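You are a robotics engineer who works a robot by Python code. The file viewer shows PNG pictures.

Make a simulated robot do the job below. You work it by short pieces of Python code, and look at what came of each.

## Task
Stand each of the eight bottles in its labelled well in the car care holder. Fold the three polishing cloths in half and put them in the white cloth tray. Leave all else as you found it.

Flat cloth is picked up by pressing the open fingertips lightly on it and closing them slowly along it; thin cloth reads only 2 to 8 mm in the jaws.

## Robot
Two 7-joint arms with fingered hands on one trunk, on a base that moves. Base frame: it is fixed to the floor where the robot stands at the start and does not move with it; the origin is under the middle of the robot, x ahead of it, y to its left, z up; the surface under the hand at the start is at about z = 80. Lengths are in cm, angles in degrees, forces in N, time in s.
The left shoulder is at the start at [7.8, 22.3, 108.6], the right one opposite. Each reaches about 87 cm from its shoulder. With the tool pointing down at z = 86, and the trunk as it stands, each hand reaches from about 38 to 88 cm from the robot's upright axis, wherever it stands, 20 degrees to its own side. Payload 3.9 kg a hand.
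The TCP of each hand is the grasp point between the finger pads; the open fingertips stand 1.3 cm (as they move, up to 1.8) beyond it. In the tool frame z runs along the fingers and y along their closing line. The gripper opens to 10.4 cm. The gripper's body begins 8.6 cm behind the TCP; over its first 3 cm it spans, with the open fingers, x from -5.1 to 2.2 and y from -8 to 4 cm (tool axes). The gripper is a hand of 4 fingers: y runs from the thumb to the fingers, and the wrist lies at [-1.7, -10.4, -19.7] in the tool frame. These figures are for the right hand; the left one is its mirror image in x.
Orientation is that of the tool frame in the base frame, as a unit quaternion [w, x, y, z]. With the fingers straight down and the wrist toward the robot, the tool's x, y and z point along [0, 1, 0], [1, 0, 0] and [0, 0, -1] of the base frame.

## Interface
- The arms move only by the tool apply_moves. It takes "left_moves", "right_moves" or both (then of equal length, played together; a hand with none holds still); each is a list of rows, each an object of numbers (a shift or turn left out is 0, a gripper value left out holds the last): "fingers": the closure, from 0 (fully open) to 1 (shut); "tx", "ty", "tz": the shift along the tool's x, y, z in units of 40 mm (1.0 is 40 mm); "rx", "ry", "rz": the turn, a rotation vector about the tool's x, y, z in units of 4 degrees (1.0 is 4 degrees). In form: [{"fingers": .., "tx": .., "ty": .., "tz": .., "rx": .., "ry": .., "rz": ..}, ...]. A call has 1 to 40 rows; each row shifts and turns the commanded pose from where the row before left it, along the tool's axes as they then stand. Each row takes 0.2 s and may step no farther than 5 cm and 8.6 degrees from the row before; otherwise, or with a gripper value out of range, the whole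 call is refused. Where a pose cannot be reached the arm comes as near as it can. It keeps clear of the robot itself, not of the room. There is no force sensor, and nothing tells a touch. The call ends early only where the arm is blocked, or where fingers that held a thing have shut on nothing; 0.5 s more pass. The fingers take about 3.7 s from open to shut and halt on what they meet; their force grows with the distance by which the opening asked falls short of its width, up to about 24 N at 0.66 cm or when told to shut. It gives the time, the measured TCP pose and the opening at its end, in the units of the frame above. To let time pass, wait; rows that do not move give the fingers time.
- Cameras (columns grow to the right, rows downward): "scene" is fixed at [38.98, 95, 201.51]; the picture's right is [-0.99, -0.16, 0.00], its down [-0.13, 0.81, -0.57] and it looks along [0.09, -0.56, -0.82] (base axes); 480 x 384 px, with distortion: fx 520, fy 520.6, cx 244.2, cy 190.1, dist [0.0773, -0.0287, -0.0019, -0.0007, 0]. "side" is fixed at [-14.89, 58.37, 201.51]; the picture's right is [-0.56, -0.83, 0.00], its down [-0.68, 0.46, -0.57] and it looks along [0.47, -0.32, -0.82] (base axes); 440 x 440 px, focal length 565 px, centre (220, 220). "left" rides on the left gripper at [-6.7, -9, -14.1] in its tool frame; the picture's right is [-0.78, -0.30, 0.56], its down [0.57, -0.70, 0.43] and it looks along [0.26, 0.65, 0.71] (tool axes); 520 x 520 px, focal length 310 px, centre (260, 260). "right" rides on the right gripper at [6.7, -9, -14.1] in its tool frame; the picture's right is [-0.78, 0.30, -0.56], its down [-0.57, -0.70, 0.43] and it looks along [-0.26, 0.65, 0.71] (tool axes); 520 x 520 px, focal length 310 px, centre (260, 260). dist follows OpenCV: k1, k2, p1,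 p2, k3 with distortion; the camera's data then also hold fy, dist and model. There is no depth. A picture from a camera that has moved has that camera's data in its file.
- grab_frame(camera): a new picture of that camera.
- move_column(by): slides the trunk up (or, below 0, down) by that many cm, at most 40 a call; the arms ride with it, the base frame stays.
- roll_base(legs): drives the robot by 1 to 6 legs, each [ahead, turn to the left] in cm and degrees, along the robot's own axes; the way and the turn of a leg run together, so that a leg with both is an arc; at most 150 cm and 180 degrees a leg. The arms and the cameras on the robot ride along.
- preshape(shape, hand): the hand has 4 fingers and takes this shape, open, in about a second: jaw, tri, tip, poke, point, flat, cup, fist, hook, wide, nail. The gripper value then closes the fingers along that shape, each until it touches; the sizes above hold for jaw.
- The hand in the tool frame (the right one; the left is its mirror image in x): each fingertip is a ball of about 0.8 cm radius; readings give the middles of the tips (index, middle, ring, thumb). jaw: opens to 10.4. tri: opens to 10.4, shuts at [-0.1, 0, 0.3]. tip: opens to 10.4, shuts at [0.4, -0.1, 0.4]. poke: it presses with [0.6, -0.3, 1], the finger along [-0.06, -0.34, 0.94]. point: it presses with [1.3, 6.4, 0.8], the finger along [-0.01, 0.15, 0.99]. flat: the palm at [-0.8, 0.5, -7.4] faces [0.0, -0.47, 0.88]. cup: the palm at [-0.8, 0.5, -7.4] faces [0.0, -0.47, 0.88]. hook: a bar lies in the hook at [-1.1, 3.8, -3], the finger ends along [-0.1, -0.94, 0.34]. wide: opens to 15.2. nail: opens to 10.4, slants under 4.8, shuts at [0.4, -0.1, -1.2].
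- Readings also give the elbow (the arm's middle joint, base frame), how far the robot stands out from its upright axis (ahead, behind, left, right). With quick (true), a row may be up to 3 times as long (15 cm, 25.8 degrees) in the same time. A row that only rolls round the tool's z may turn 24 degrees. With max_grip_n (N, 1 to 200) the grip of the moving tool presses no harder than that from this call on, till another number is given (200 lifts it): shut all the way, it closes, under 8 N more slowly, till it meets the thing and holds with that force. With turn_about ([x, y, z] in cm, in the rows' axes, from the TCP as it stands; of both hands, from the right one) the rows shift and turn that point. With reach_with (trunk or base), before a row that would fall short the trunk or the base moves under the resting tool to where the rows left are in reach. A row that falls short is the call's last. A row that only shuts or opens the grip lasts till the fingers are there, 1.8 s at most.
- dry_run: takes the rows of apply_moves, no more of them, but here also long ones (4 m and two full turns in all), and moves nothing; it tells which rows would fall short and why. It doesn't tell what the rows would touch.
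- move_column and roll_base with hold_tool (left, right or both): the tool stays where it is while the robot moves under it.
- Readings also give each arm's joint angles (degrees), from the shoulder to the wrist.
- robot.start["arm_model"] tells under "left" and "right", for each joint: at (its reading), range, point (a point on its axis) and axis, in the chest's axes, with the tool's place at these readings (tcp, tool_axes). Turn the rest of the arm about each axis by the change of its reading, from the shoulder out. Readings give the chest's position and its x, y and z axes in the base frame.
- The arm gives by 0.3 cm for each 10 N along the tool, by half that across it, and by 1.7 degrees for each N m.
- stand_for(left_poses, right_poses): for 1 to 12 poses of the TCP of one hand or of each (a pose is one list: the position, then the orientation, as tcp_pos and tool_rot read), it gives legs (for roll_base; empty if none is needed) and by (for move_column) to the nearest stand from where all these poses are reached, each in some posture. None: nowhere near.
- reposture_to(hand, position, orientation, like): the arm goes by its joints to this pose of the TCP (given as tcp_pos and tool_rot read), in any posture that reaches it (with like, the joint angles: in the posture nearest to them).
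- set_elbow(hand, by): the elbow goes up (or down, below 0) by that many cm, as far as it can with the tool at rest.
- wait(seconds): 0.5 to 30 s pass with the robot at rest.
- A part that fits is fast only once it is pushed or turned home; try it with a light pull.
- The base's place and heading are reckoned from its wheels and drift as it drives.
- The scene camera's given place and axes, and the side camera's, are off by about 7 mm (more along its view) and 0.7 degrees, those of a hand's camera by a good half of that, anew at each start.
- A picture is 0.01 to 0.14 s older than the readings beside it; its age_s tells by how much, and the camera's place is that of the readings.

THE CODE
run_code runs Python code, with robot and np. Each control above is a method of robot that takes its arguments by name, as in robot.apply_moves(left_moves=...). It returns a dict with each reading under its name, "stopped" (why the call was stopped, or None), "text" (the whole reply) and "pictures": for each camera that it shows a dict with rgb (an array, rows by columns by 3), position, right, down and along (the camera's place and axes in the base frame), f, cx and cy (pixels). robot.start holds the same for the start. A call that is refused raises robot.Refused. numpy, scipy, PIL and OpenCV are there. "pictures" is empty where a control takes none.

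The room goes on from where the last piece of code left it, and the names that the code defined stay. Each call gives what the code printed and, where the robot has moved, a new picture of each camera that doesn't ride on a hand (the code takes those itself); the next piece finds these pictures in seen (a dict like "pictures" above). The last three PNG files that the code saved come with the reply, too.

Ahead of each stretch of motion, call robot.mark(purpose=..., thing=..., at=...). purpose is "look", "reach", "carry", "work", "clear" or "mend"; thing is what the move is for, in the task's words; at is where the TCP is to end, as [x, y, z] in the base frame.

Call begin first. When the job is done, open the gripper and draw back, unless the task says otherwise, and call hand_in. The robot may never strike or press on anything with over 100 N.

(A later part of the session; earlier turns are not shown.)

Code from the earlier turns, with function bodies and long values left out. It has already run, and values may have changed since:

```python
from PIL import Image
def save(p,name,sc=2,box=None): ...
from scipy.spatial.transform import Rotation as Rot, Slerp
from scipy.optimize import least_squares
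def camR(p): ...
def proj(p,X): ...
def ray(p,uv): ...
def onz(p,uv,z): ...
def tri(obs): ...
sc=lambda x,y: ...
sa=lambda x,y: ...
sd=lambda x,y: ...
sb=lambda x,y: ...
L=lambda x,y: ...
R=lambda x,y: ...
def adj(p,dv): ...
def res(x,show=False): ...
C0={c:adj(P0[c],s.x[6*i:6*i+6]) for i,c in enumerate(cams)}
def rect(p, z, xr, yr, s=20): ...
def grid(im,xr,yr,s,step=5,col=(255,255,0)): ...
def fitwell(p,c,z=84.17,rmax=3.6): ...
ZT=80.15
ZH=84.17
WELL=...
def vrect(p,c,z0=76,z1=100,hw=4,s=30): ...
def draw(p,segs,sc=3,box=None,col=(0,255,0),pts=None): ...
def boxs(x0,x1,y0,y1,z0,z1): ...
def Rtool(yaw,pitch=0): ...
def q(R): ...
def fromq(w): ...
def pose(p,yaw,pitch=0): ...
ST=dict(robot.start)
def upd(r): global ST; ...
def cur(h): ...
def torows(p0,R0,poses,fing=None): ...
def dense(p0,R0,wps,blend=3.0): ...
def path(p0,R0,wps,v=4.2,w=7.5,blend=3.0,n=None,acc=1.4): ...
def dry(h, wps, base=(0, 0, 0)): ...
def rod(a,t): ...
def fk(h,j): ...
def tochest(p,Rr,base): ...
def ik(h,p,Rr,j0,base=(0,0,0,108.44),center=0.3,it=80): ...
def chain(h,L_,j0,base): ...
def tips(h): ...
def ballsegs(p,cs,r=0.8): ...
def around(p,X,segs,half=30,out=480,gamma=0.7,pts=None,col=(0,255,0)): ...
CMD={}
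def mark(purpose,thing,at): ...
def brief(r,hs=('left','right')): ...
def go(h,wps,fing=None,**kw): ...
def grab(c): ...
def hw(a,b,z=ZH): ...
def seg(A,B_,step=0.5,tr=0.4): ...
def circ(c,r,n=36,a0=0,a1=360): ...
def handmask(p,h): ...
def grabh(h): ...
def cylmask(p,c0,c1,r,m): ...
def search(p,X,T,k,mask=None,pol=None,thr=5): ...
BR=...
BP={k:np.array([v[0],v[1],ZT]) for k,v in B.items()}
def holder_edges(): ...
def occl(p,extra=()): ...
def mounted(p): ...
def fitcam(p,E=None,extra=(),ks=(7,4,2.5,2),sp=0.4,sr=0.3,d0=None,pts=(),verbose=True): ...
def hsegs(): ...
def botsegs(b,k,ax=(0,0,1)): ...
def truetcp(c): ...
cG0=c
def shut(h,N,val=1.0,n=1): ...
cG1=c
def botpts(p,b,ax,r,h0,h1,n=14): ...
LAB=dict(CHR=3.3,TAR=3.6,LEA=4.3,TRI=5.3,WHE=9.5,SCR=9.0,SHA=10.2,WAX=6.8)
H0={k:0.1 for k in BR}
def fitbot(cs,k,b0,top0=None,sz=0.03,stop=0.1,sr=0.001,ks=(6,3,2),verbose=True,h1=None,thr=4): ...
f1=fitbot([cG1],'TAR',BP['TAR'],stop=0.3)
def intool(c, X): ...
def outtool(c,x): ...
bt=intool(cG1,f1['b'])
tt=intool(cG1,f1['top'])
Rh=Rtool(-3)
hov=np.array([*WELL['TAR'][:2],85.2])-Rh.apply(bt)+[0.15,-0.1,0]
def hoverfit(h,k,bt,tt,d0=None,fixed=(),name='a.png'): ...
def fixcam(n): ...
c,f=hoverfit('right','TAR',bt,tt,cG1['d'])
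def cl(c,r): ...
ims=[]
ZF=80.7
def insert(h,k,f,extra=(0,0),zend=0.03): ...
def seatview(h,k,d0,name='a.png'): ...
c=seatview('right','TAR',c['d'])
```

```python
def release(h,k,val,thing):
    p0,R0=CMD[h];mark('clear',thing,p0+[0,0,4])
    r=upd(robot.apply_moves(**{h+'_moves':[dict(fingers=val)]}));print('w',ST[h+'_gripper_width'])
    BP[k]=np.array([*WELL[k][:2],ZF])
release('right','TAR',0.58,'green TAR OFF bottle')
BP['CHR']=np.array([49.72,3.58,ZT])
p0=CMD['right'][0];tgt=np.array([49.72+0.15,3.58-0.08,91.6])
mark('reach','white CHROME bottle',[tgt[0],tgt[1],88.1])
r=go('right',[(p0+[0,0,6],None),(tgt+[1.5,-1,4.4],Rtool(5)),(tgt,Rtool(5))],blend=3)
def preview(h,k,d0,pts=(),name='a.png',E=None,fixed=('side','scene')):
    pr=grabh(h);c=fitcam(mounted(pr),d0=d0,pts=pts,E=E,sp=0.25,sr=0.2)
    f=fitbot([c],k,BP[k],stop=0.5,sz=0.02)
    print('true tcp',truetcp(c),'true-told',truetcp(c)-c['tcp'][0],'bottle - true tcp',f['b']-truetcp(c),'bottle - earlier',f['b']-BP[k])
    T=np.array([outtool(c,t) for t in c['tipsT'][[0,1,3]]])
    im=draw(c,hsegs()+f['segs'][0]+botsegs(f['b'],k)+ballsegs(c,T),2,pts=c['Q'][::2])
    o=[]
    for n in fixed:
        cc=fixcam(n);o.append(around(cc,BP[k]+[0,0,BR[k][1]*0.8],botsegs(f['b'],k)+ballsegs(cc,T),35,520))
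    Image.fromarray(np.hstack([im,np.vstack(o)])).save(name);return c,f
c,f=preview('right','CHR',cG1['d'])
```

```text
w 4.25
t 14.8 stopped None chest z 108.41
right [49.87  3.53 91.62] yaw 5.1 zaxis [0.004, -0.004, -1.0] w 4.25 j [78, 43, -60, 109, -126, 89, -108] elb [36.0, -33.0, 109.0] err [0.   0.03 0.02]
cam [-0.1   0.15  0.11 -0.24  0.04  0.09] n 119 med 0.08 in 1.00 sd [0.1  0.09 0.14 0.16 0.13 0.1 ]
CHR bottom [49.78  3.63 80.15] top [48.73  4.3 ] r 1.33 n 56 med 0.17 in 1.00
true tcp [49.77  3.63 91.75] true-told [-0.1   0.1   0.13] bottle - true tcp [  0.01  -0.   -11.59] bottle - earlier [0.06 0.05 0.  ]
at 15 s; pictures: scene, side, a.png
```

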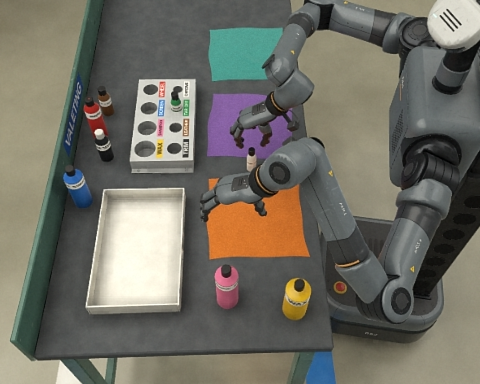

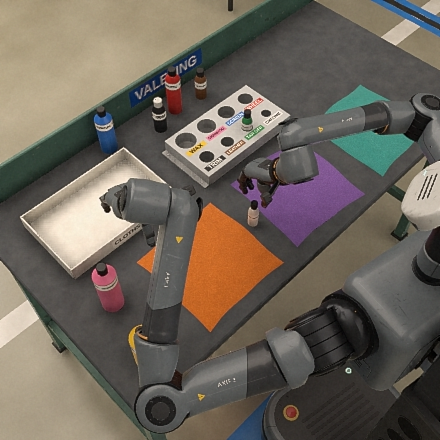

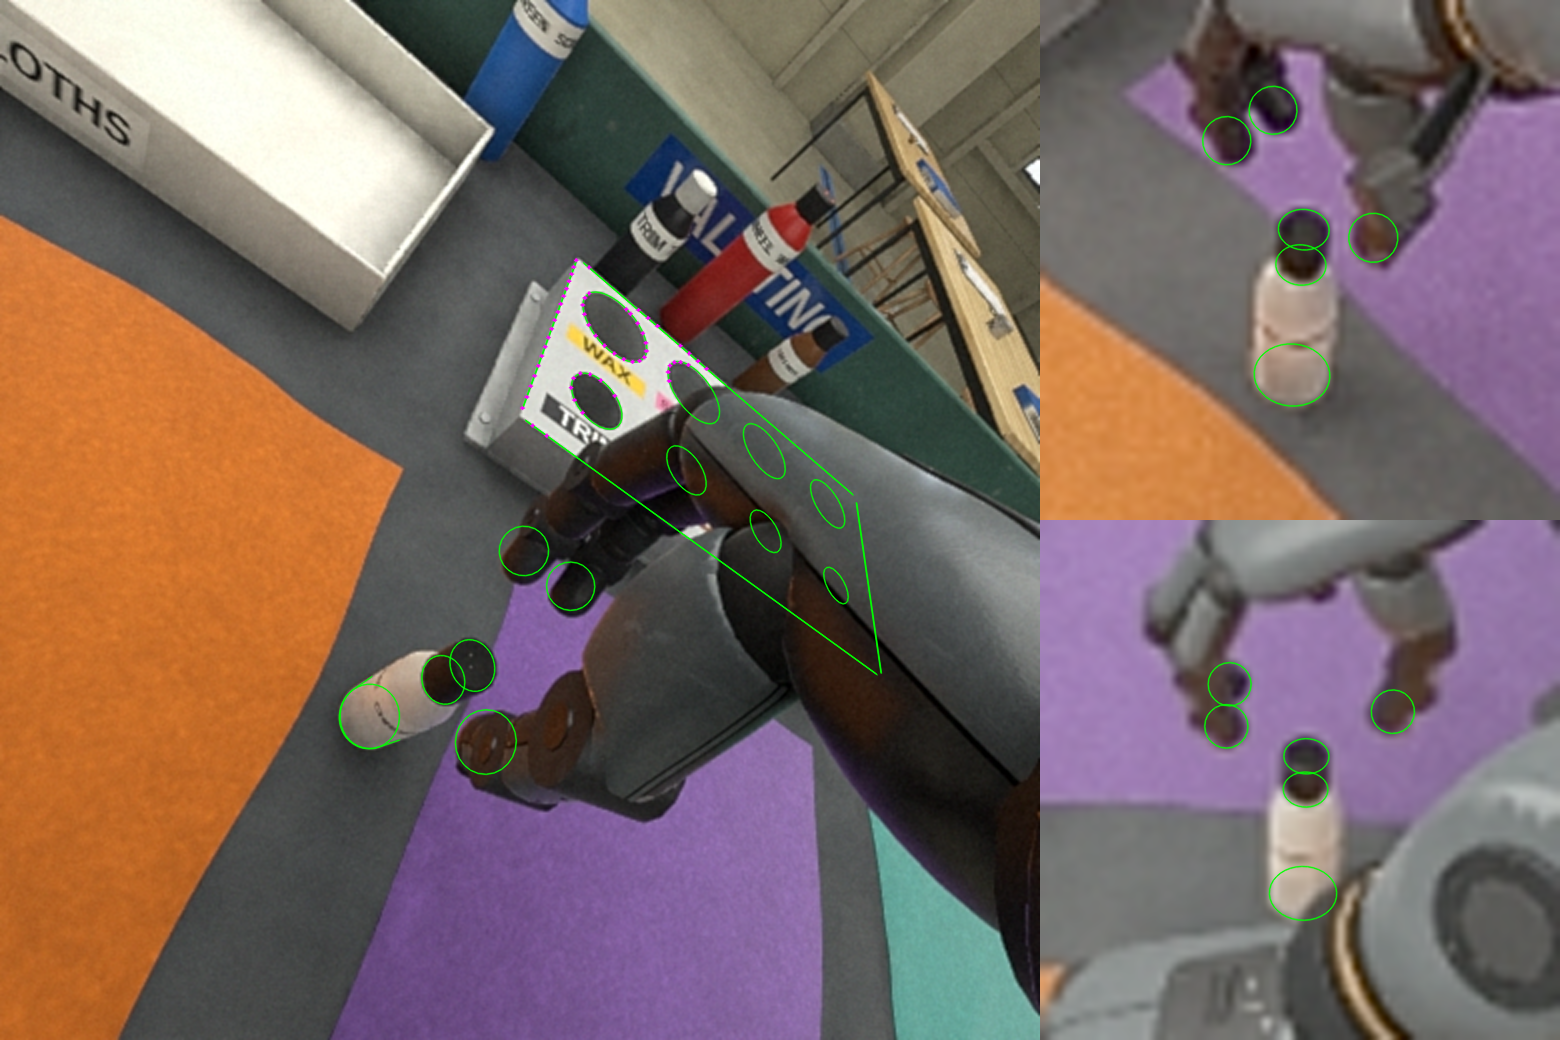

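```python
def circum(T):
    A=2*(T[1:,:2]-T[0,:2]);b=(T[1:,:2]**2).sum(1)-(T[0,:2]**2).sum();x=np.linalg.solve(A,b);return x,np.linalg.norm(T[0,:2]-x)
def grasp(h,k,c,bxy,ztrue,N,pre=0.68,aim=(-0.15,0.1),name='a.png'):
    p0,R0=CMD[h];sx=1 if h=='right' else -1
    want=np.r_[bxy[:2],ztrue]-R0.apply([aim[0]*sx,aim[1],0])
    tg=want-(truetcp(c)-p0)
    mid=np.r_[tg[:2],p0[2]*0.55+tg[2]*0.45]
    r=go(h,[(mid,R0),(tg,R0)],fing=pre,n=4)
    r=shut(h,N);print('cap from tips',circum(np.array(ST[h+'_fingertips'])[[0,1,3]]))
def gripfit(h,k,d0,name='a.png',**kw):
    pr=grabh(h);c=fitcam(mounted(pr),d0=d0,sp=0.1,sr=0.1,**kw)
    f=fitbot([c],k,BP[k],stop=0.1,sz=0.02)
    bt=intool(c,f['b']);tt=intool(c,f['top']);print('bt',bt,'tt',tt)
    T=np.array([outtool(c,t) for t in c['tipsT'][[0,1,3]]])
    sg=hsegs()+f['segs'][0]+botsegs(f['b'],k)[1:]
    Image.fromarray(np.hstack([around(c,BP[k]+[0,0,BR[k][1]*0.6],sg,90,800,pts=f['Q'][0]),np.vstack([around(fixcam(n),BP[k]+[0,0,BR[k][1]*0.7],botsegs(f['b'],k)[:1],35,400) for n in('side','scene')])])).save(name)
    return c,f,bt,tt
LAB['CHR']=3.0
grasp('right','CHR',c,np.array([49.76,3.61]),88.2,7.5,pre=0.7)
c,f,bt,tt=gripfit('right','CHR',c['d'])
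```

```text
t 16.0 stopped None chest z 108.41
right [49.72  3.66 88.04] yaw 5.1 zaxis [0.003, -0.003, -1.0] w 3.12 j [75, 42, -63, 109, -129, 87, -106] elb [36.0, -33.0, 107.0] err [-0.03  0.04 -0.01]
t 17.9 stopped None chest z 108.41
right [49.72  3.65 88.04] yaw 5.1 zaxis [0.003, -0.003, -1.0] w 1.17 j [75, 42, -63, 110, -129, 87, -106] elb [36.0, -33.0, 108.0] err [-0.03  0.03 -0.01]
[[0.73, 1.38, 0.42], [-1.14, 0.95, 0.3], [-3.02, -0.71, -5.78], [-0.12, -1.56, 0.34]]
cap from tips (array([ 0.07, -0.02]), np.float64(1.5499949503350028))
cam [-0.13  0.15  0.1  -0.26  0.06  0.09] n 132 med 0.10 in 1.00 sd [0.07 0.05 0.07 0.09 0.07 0.07]
CHR bottom [49.51  3.43 80.16] top [49.7  3.6] r 1.33 n 56 med 0.23 in 0.89
bt [-0.25 -0.12  8.  ] tt [-0.17  0.1  -0.53]
at 18 s; pictures: scene, side, a.png
```

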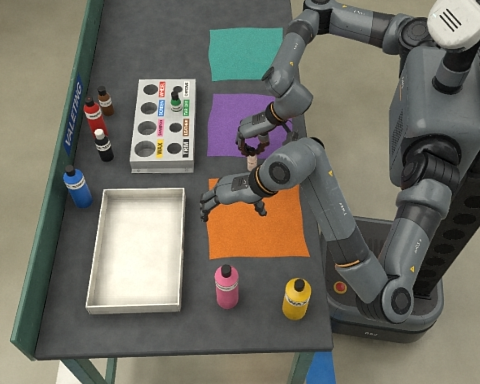

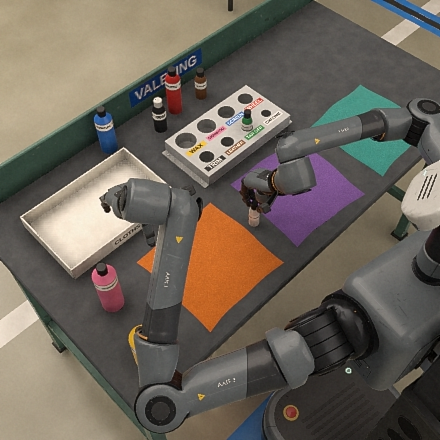

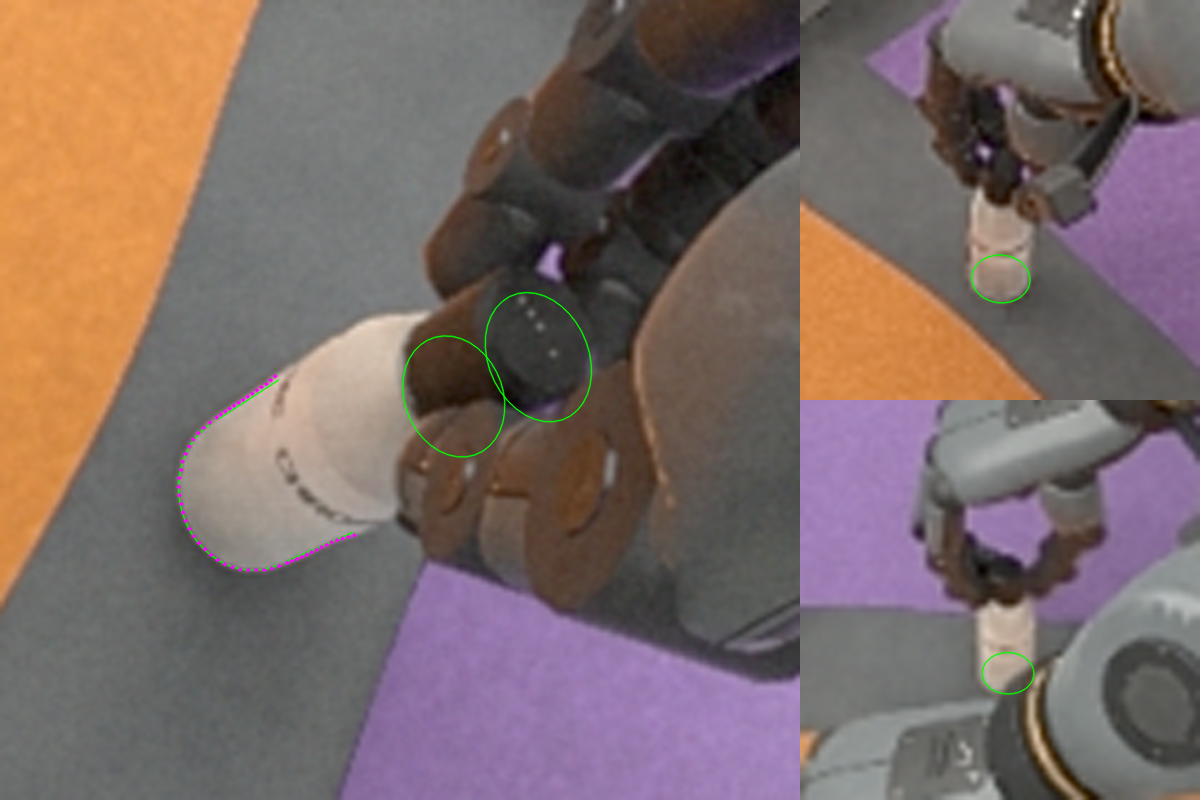

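```python
def hoverpos(k,bt,Rh,tt_off,clear=1.0): return np.array([*WELL[k][:2],ZH+clear])-Rh.apply(bt)-np.asarray(tt_off)
Rh=Rtool(-10);hov=hoverpos('CHR',bt,Rh,[-0.05,0.2,0.1])
p0=CMD['right'][0]
mark('carry','white CHROME bottle',hov-[0,0,4.45])
r=go('right',[(p0+[0,0,6],None),([67,-17,96],Rtool(-6)),([hov[0],hov[1],96],Rh),(hov,Rh)],blend=5)
BP['CHR']=None
c,f=hoverfit('right','CHR',bt,tt,c['d'])
```

```text
t 21.2 stopped None chest z 108.52
right [ 76.89 -20.69  92.97] yaw -10.0 zaxis [0.003, -0.003, -1.0] w 0.9 j [77, 47, -55, 52, -119, 67, -148] elb [35.0, -35.0, 110.0] err [-0.04  0.03 -0.1 ]
cam [0.   0.12 0.09 0.02 0.09 0.39] n 167 med 0.21 in 0.90 sd [0.07 0.09 0.05 0.16 0.17 0.1 ]
CHR bottom [ 76.81 -20.6   85.05] top [ 76.99 -20.64] r 1.33 n 54 med 0.23 in 0.94
bottom - well [0.09 0.15 0.88] lean [ 0.18 -0.04] in tool [-0.09 -0.11  7.99] was [-0.25 -0.12  8.  ] true-told [0.04 0.18 0.07]
at 21 s; pictures: scene, side, a.png
```

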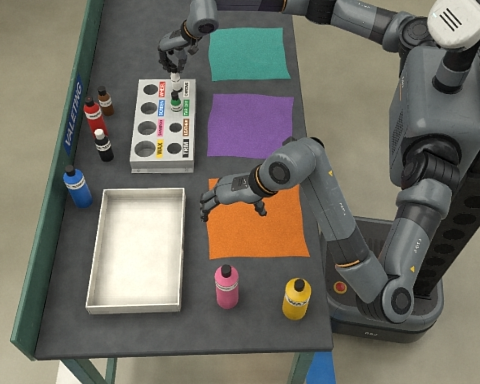

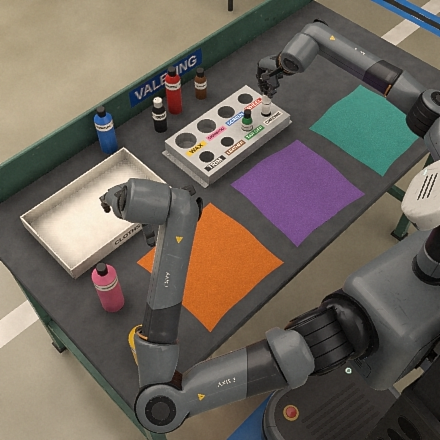

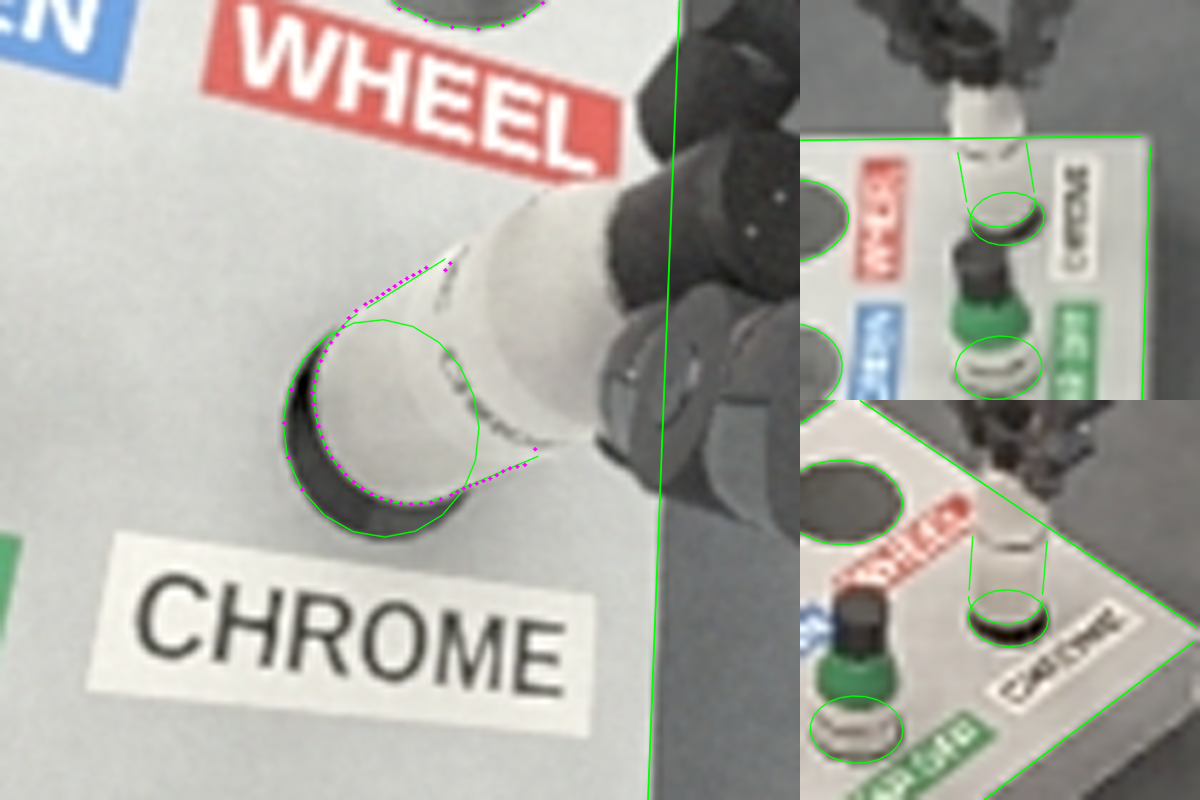

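```python
print(ST['right_fingertips'])
insert('right','CHR',f,extra=(-0.03,-0.02))
c=seatview('right','CHR',c['d'])
```

```text
[[0.73, 1.38, 0.42], [-1.09, 0.76, 0.41], [-3.09, -0.48, -6.41], [0.05, -1.58, 0.28]]
t 23.2 stopped None chest z 108.52
right [ 76.73 -20.77  88.76] yaw -10.0 zaxis [0.003, -0.003, -1.0] w 1.01 j [74, 46, -57, 53, -120, 63, -146] elb [35.0, -35.0, 108.0] err [-0.02  0.1   0.01]
cam [ 0.02  0.2   0.18 -0.1   0.29  0.31] n 147 med 0.20 in 0.91 sd [0.07 0.06 0.07 0.13 0.21 0.09]
at 23 s; pictures: scene, side, a.png
```

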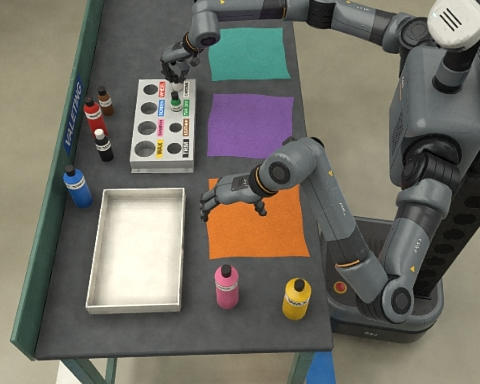

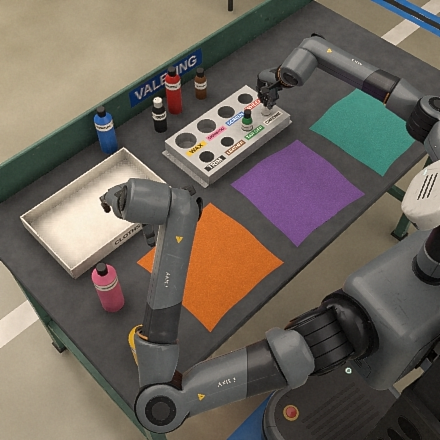

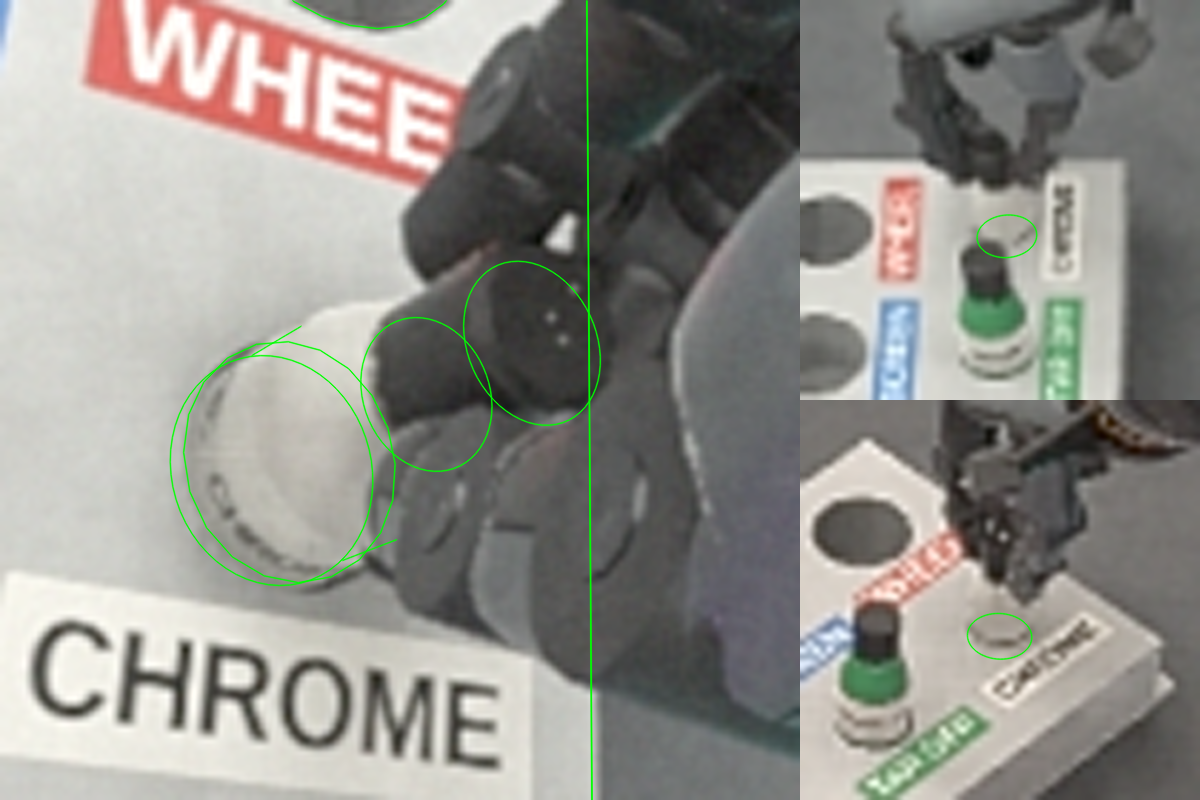

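```python
release('right','CHR',0.58,'white CHROME bottle')
r=upd(robot.move_column(by=6));CMD.clear();brief(r)
mark('reach','brown LEATHER bottle',[97.2,-11.5,89.9])
r=go('right',[([77.0,-18,96.5],Rtool(-7)),([77.0,-11.55,96.5],Rtool(-3))])
# wall top
pw=grabh('right');cw=fitcam(mounted(pw),d0=cG1['d'])
save(cw,'r.png',2)
for z in(88,90,92): print(z,onz(C0['scene'],np.array([42,1022])/3,z),onz(C0['side'],np.array([700,82])/3,z))
print(onz(C0['scene'],np.array([104,1075])/3,ZT),onz(C0['scene'],np.array([312,5])/3,ZT))
```

```text
w 4.25
t 26.1 stopped None chest z 114.41
left [ 49.31  35.47 113.13] yaw -0.1 zaxis [0.003, 0.006, -1.0] w 10.37 j [22, 72, 16, 127, 73, -101, 36] elb [16.0, 49.0, 109.0] err None
right [ 76.78 -20.89  94.53] yaw -10.0 zaxis [0.001, -0.002, -1.0] w 4.29 j [73, 46, -55, 53, -121, 64, -147] elb [35.0, -35.0, 113.0] err None
t 27.7 stopped None chest z 114.41
right [ 76.96 -11.52  96.63] yaw -3.1 zaxis [-0.006, 0.006, -1.0] w 4.29 j [79, 37, -56, 48, -120, 65, -149] elb [37.0, -30.0, 114.0] err [-0.04  0.03  0.13]
cam [-0.12  0.23  0.07 -0.17 -0.04  0.18] n 244 med 0.20 in 0.98 sd [0.07 0.06 0.05 0.1  0.15 0.04]
88 [93.81 64.09 88.  ] [110.77 -33.04  88.  ]
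90 [92.84 64.63 90.  ] [108.55 -31.43  90.  ]
92 [91.88 65.18 92.  ] [106.33 -29.82  92.  ]
[91.35 65.2  80.15] [114.67 -64.71  80.15]
at 28 s; pictures: scene, side, r.png
```

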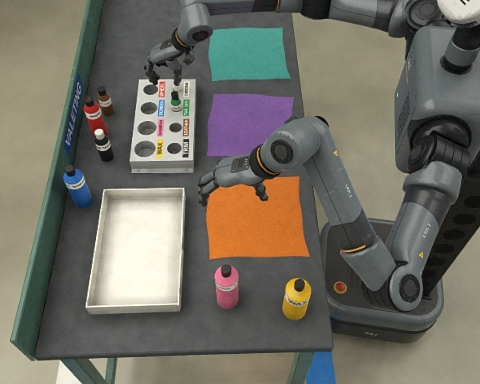

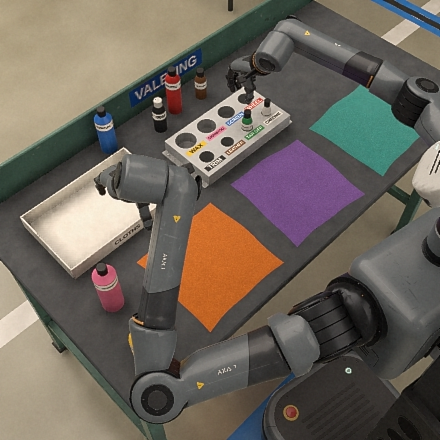

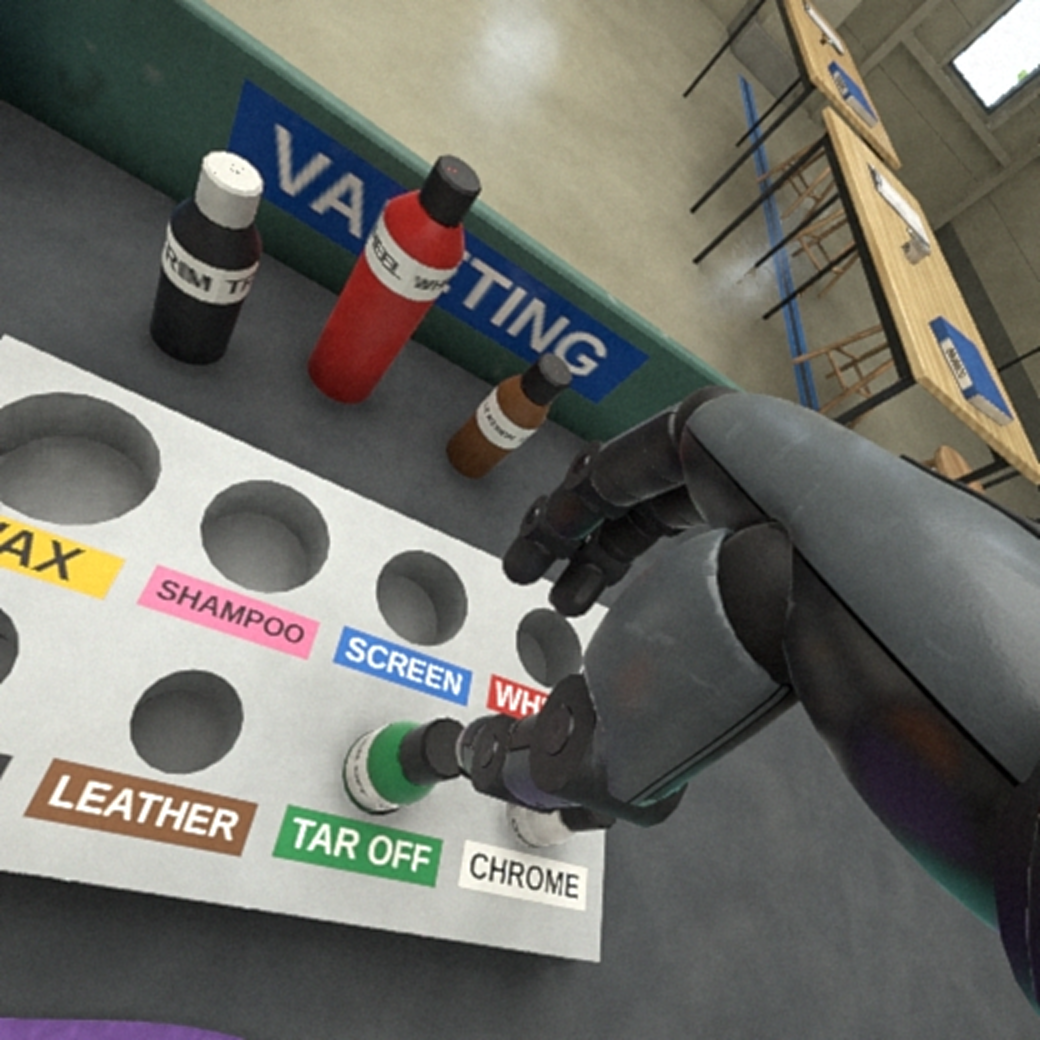

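```python
def fitstand(cs,k,b0,sr=0.05):
    # a bottle that stands upright on the table
    r0,hh,rc=BR[k];x=np.r_[b0[:2],r0]
    def geo(x,c): return botpts(c,np.r_[x[:2],ZT],[0,0,1],x[2],H0[k],LAB[k]-0.3)
    for kk in(4,2,1.5):
        S=[search(c,*geo(x,c),kk,c.get('mask'),None,4) for c in cs]
        def f(x): return np.concatenate([((proj(c,geo(x,c)[0])-Q)*nr).sum(1)[ok]/0.5 for c,(ok,Q,nr) in zip(cs,S)]+[[(x[2]-r0)/sr],(x[:2]-b0[:2])/0.7])
        sol=least_squares(f,x,loss='cauchy');x=sol.x
    e=sol.fun[:-3]*.5;print(k,'stands at',x[:2],'r %.2f'%x[2],'n',len(e),'med %.2f'%np.median(abs(e)),'in %.2f'%(abs(e)<0.7).mean())
    return np.r_[x[:2],ZT],x[2]
for k in('LEA','WHE','TRI'):
    print(BP[k]);BP[k],rr=fitstand([cw],k,BP[k],0.3)
Image.fromarray(draw(cw,sum([botsegs(BP[k],k) for k in('LEA','WHE','TRI')],[]),5,(60,60,310,260))).save('a.png')
mark('reach','brown LEATHER bottle',[97.2,-11.5,96.5])
r=upd(robot.roll_base(legs=[[20,0]]));CMD.clear();brief(r);print(ST['robot x, y, heading'])
pr=grabh('right');save(pr,'r.png',2)
```

```text
[ 97.16 -11.43  80.15]
LEA stands at [ 97.22 -11.33] r 1.69 n 54 med 0.11 in 0.96
[96.57 -1.59 80.15]
WHE stands at [96.73 -1.55] r 2.13 n 56 med 0.18 in 0.96
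[92.44  5.81 80.15]
TRI stands at [92.51  6.02] r 1.92 n 54 med 0.05 in 0.98
t 29.9 stopped None chest z 114.41
left [ 68.94  35.38 113.23] yaw -0.2 zaxis [0.006, 0.003, -1.0] w 10.37 j [22, 72, 16, 127, 73, -101, 36] elb [36.0, 49.0, 109.0] err None
right [ 96.53 -11.64  96.71] yaw -3.2 zaxis [-0.003, 0.006, -1.0] w 4.29 j [79, 37, -56, 49, -120, 65, -149] elb [57.0, -30.0, 114.0] err None
[19.62, 0.17, -0.1]
at 30 s; pictures: scene, side, a.png, r.png
```

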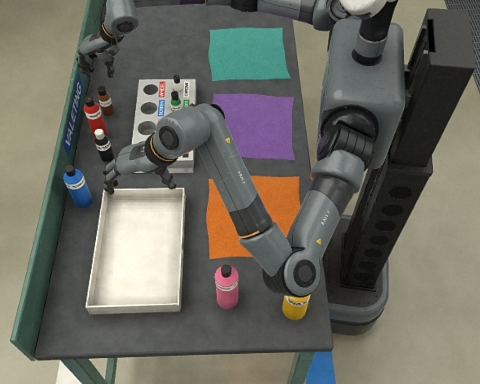

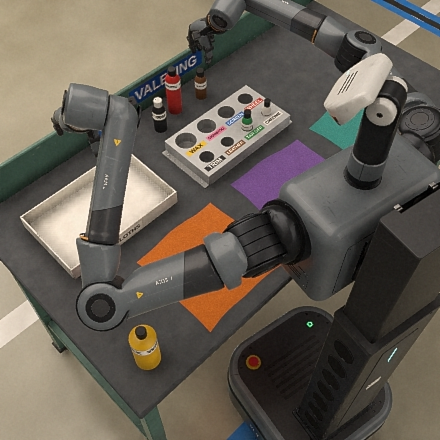

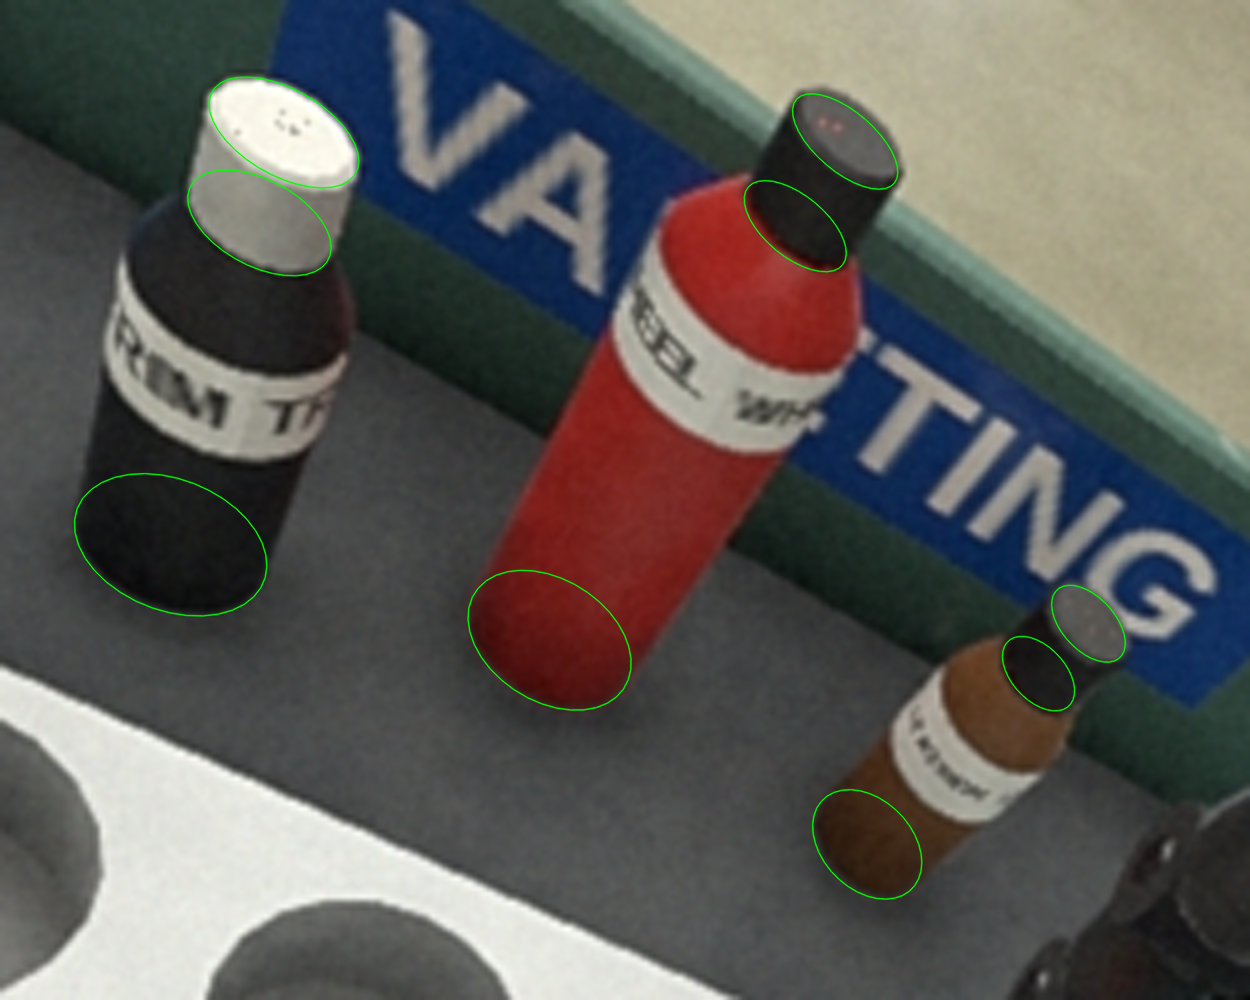

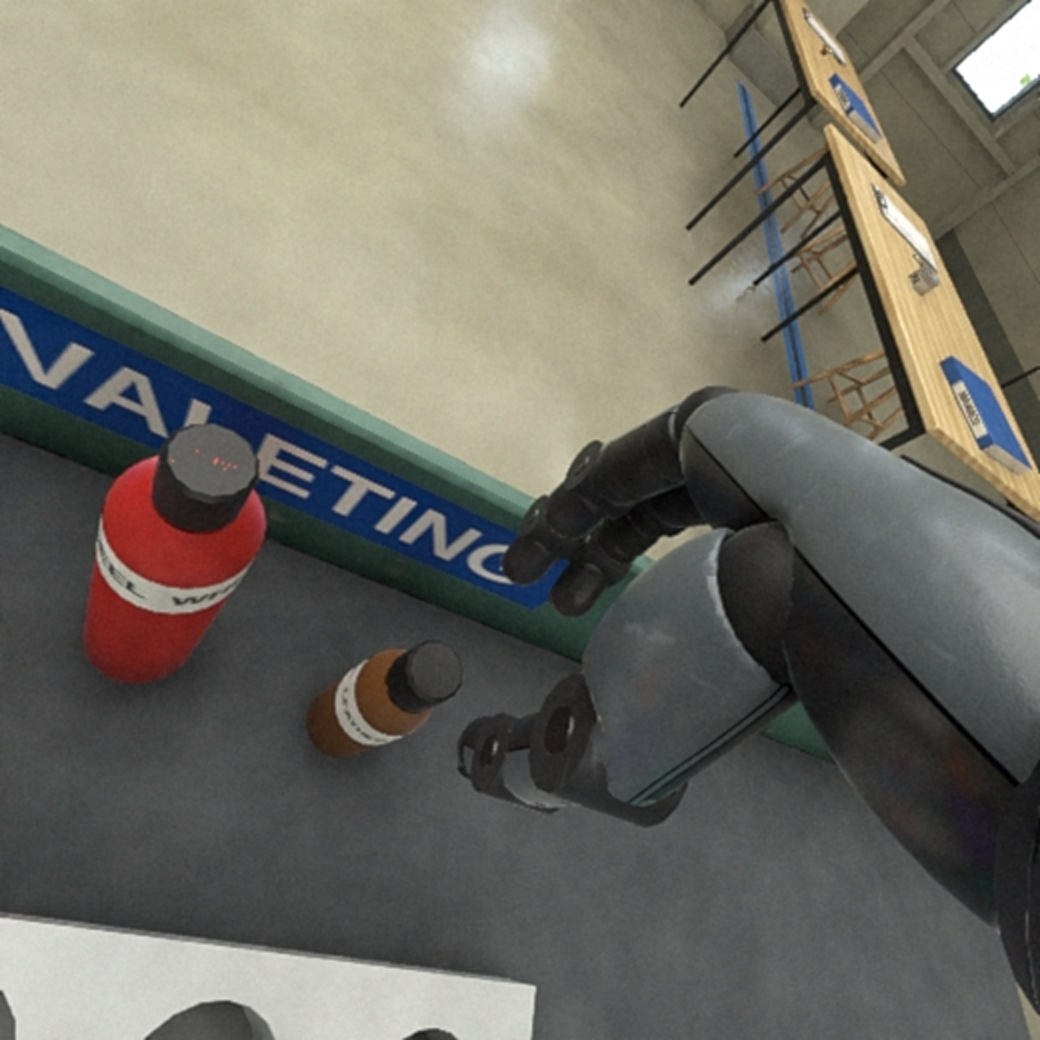

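```python
BR['LEA']=(1.72,10.27,1.02);BR['WHE']=(2.13,15.67,1.1)
top=lambda k:BP[k]+[0,0,BR[k][1]]
pr=grabh('right')
c=fitcam(mounted(pr),d0=cw['d'],pts=[(top('WHE'),np.array([208,461])/2),(top('LEA'),np.array([433,671])/2)],sp=0.6,sr=0.15)
print('true-told',truetcp(c)-c['tcp'][0],truetcp(c))
bl,_=fitstand([c],'LEA',BP['LEA']);fitstand([c],'WHE',BP['WHE'])
T=np.array([outtool(c,t) for t in c['tipsT'][[0,1,3]]])
im=draw(c,hsegs()+botsegs(BP['LEA'],'LEA')+botsegs(BP['WHE'],'WHE')+ballsegs(c,T),2,pts=c['Q'][::2])
o=[around(fixcam(n),top('LEA'),botsegs(BP['LEA'],'LEA')+ballsegs(C0[n],T),35,520) for n in('side','scene')]
Image.fromarray(np.hstack([im,np.vstack(o)])).save('a.png')
sdn=fixcam('side')
Image.fromarray(np.hstack([draw(sdn,[],10,(115,315,175,380)),draw(C0['scene'],[],10,(266,265,326,330))])).save('b.png')
```

```text
cam [-0.15  0.07  0.34  0.47 -0.01  0.15] n 53 med 0.13 in 0.81 sd [0.06 0.05 0.05 0.12 0.13 0.06]
true-told [-0.13  0.22  0.28] [ 96.4  -11.42  96.99]
LEA stands at [ 97.27 -11.31] r 1.72 n 46 med 0.26 in 0.87
WHE stands at [96.8  -1.46] r 2.17 n 54 med 0.16 in 0.93
at 30 s; pictures: a.png, b.png
```

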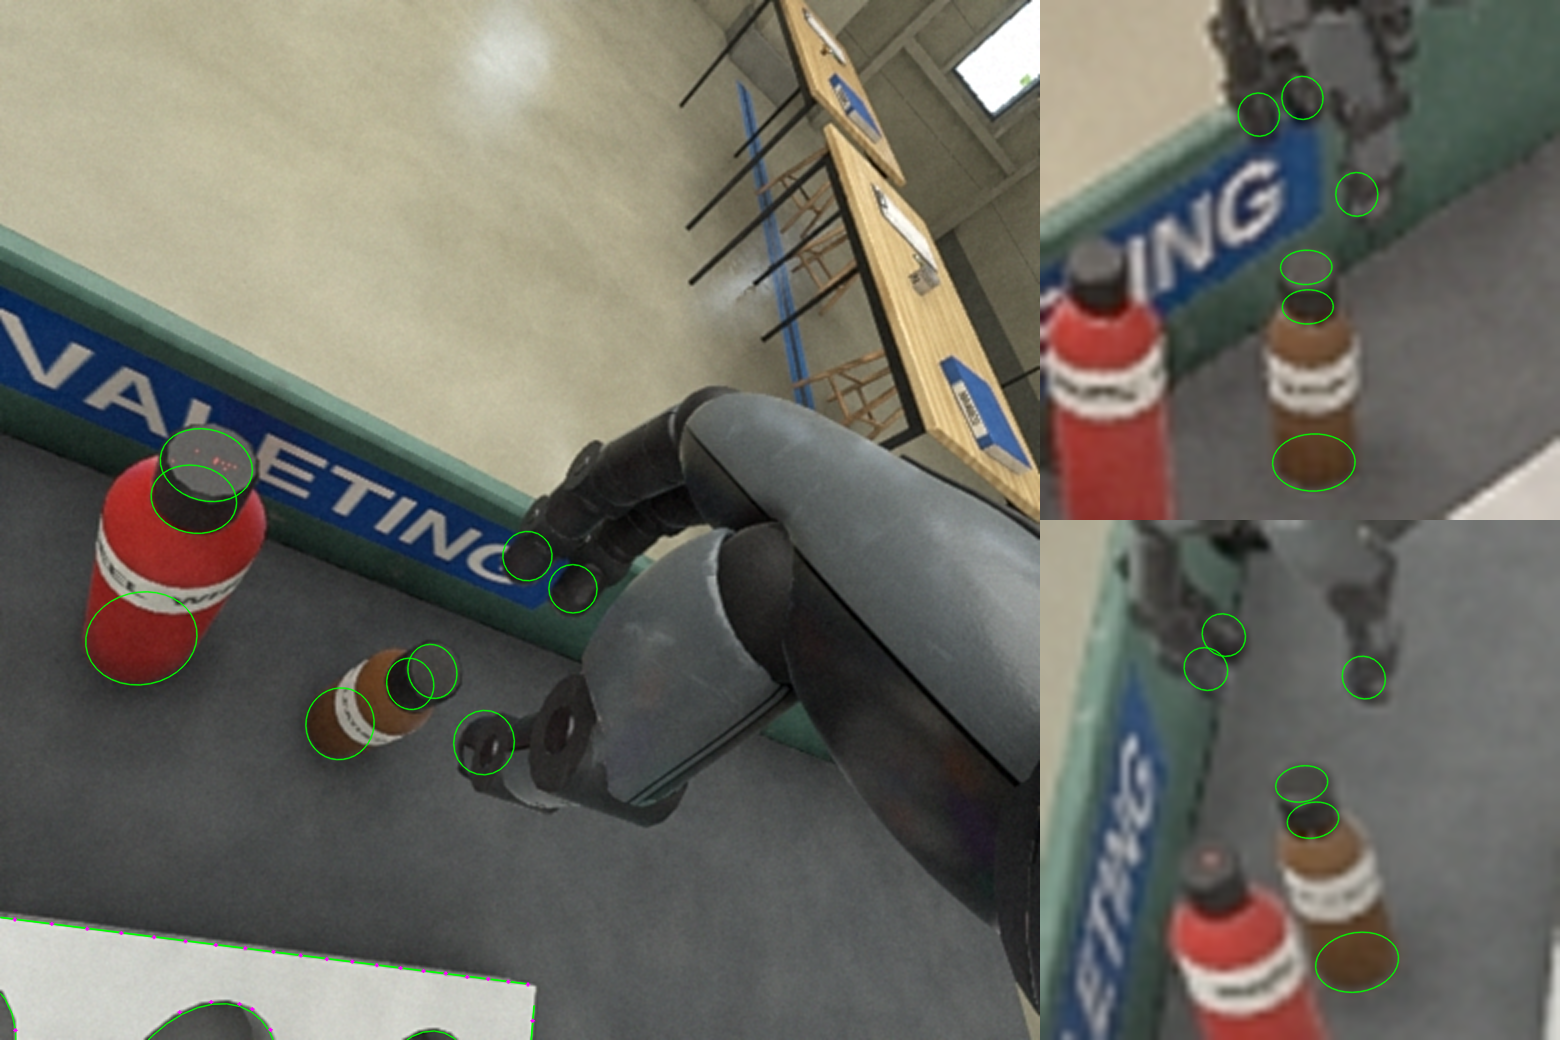

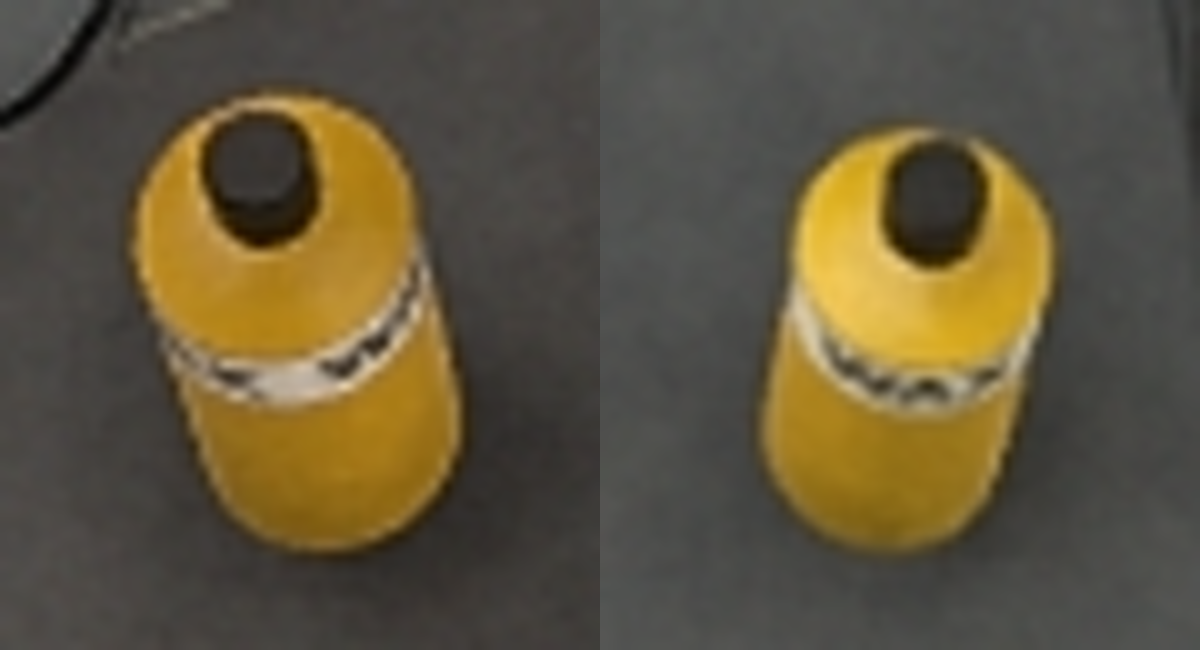

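```python
Xw,e=tri([(sdn,np.array([115+25.8,315+15.7])),(C0['scene'],np.array([266+33.8,265+18.6]))]);print(Xw,e)
BR['WAX']=(2.88,Xw[2]-ZT,1.1);BP['WAX']=np.r_[Xw[:2],ZT]
BP['WAX'],_=fitstand([sdn,C0['scene']],'WAX',BP['WAX'],0.3)
BP['SHA'],_=fitstand([sdn,C0['scene']],'SHA',BP['SHA'],0.3)
CMD['right']=cur('right')
mark('reach','brown LEATHER bottle',[97.3,-11.4,89.7])
grasp('right','LEA',c,np.array([97.24,-11.32]),89.93,7.5,pre=0.66)
c,f,bt,tt=gripfit('right','LEA',cw['d'])
```

```text
[33.38 44.79 94.68] [[-0.1, 0.2], [-0.1, -0.2]]
WAX stands at [33.39 44.81] r 2.90 n 112 med 0.06 in 1.00
SHA stands at [50.01 44.67] r 2.66 n 63 med 0.12 in 0.92
t 31.9 stopped None chest z 114.42
right [ 97.35 -11.35  89.68] yaw -3.2 zaxis [-0.005, 0.006, -1.0] w 3.55 j [75, 32, -59, 43, -122, 58, -149] elb [57.0, -29.0, 112.0] err [0.08 0.03 0.03]
t 33.6 stopped None chest z 114.42
right [ 97.35 -11.35  89.7 ] yaw -3.2 zaxis [-0.003, 0.006, -1.0] w 1.72 j [75, 32, -59, 43, -122, 58, -149] elb [57.0, -29.0, 112.0] err [0.08 0.03 0.05]
[[0.83, 1.47, 0.4], [-1.16, 1.37, 0.33], [-3.01, -0.7, -5.68], [0.03, -1.89, 0.27]]
cap from tips (array([-0.09, -0.09]), np.float64(1.807585160604473))
cam [-0.13  0.23  0.07 -0.16 -0.04  0.23] n 29 med 0.08 in 1.00 sd [0.04 0.1  0.1  0.1  0.09 0.06]
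LEA bottom [ 97.1  -11.49  80.15] top [ 97.18 -11.38] r 1.72 n 42 med 0.15 in 0.88
bt [-0.4  -0.12  9.65] tt [-0.25 -0.07 -0.62]
at 34 s; pictures: scene, side, a.png
```

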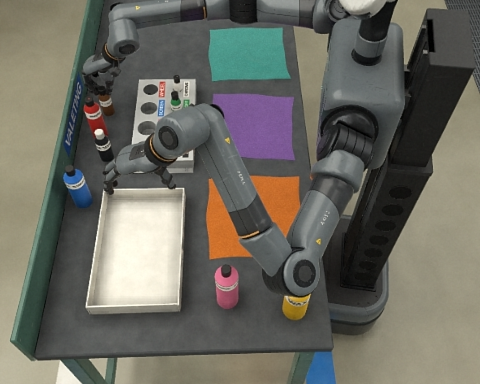

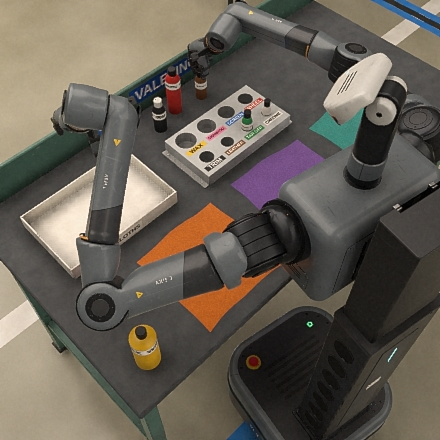

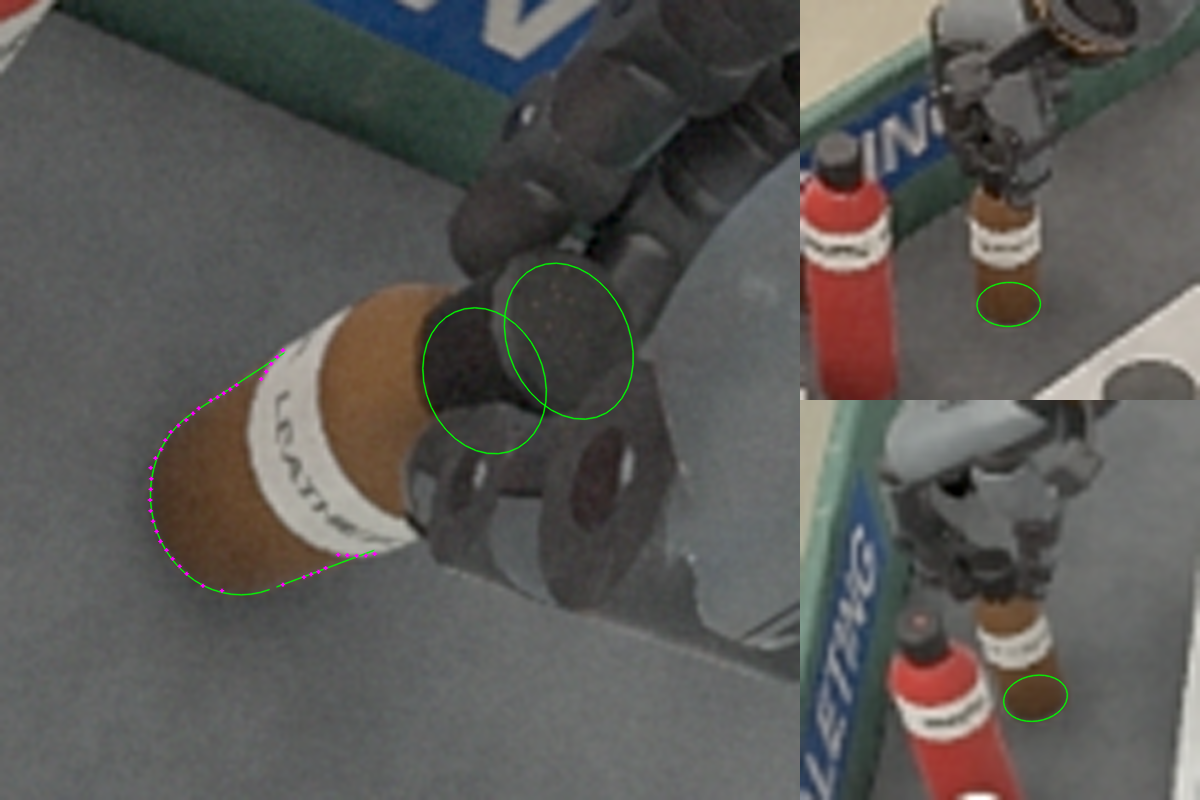

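```python
LAB.update(LEA=3.6,TRI=4.3,WHE=8.5,SCR=8.0,SHA=9.0,WAX=7.0)
Rh=Rtool(8);hov=hoverpos('LEA',bt,Rh,[-0.12,0.15,0.1])
p0=CMD['right'][0]
mark('carry','brown LEATHER bottle',hov-[0,0,4.45])
r=go('right',[(p0+[-0.5,0,7.8],None),([hov[0],hov[1],97.5],Rh),(hov,Rh)],blend=4)
BP['LEA']=None
c,f=hoverfit('right','LEA',bt,tt,c['d'])
```

```text
t 36.3 stopped None chest z 114.49
right [74.12 -4.78 94.77] yaw 8.0 zaxis [-0.004, -0.005, -1.0] w 1.6 j [70, 57, -59, 109, -123, 76, -121] elb [51.0, -40.0, 114.0] err [ 0.01 -0.02  0.05]
cam [-0.23  0.07  0.26  0.07  0.26  0.25] n 230 med 0.13 in 0.95 sd [0.07 0.06 0.07 0.09 0.17 0.04]
LEA bottom [73.18 -4.64 85.33] top [74.81 -5.62] r 1.72 n 56 med 0.25 in 0.75
bottom - well [-0.75  0.39  1.16] lean [ 1.63 -0.97] in tool [ 0.12 -0.58  9.65] was [-0.4  -0.12  9.65] true-told [-0.27  0.13  0.21]
at 36 s; pictures: scene, side, a.png
```

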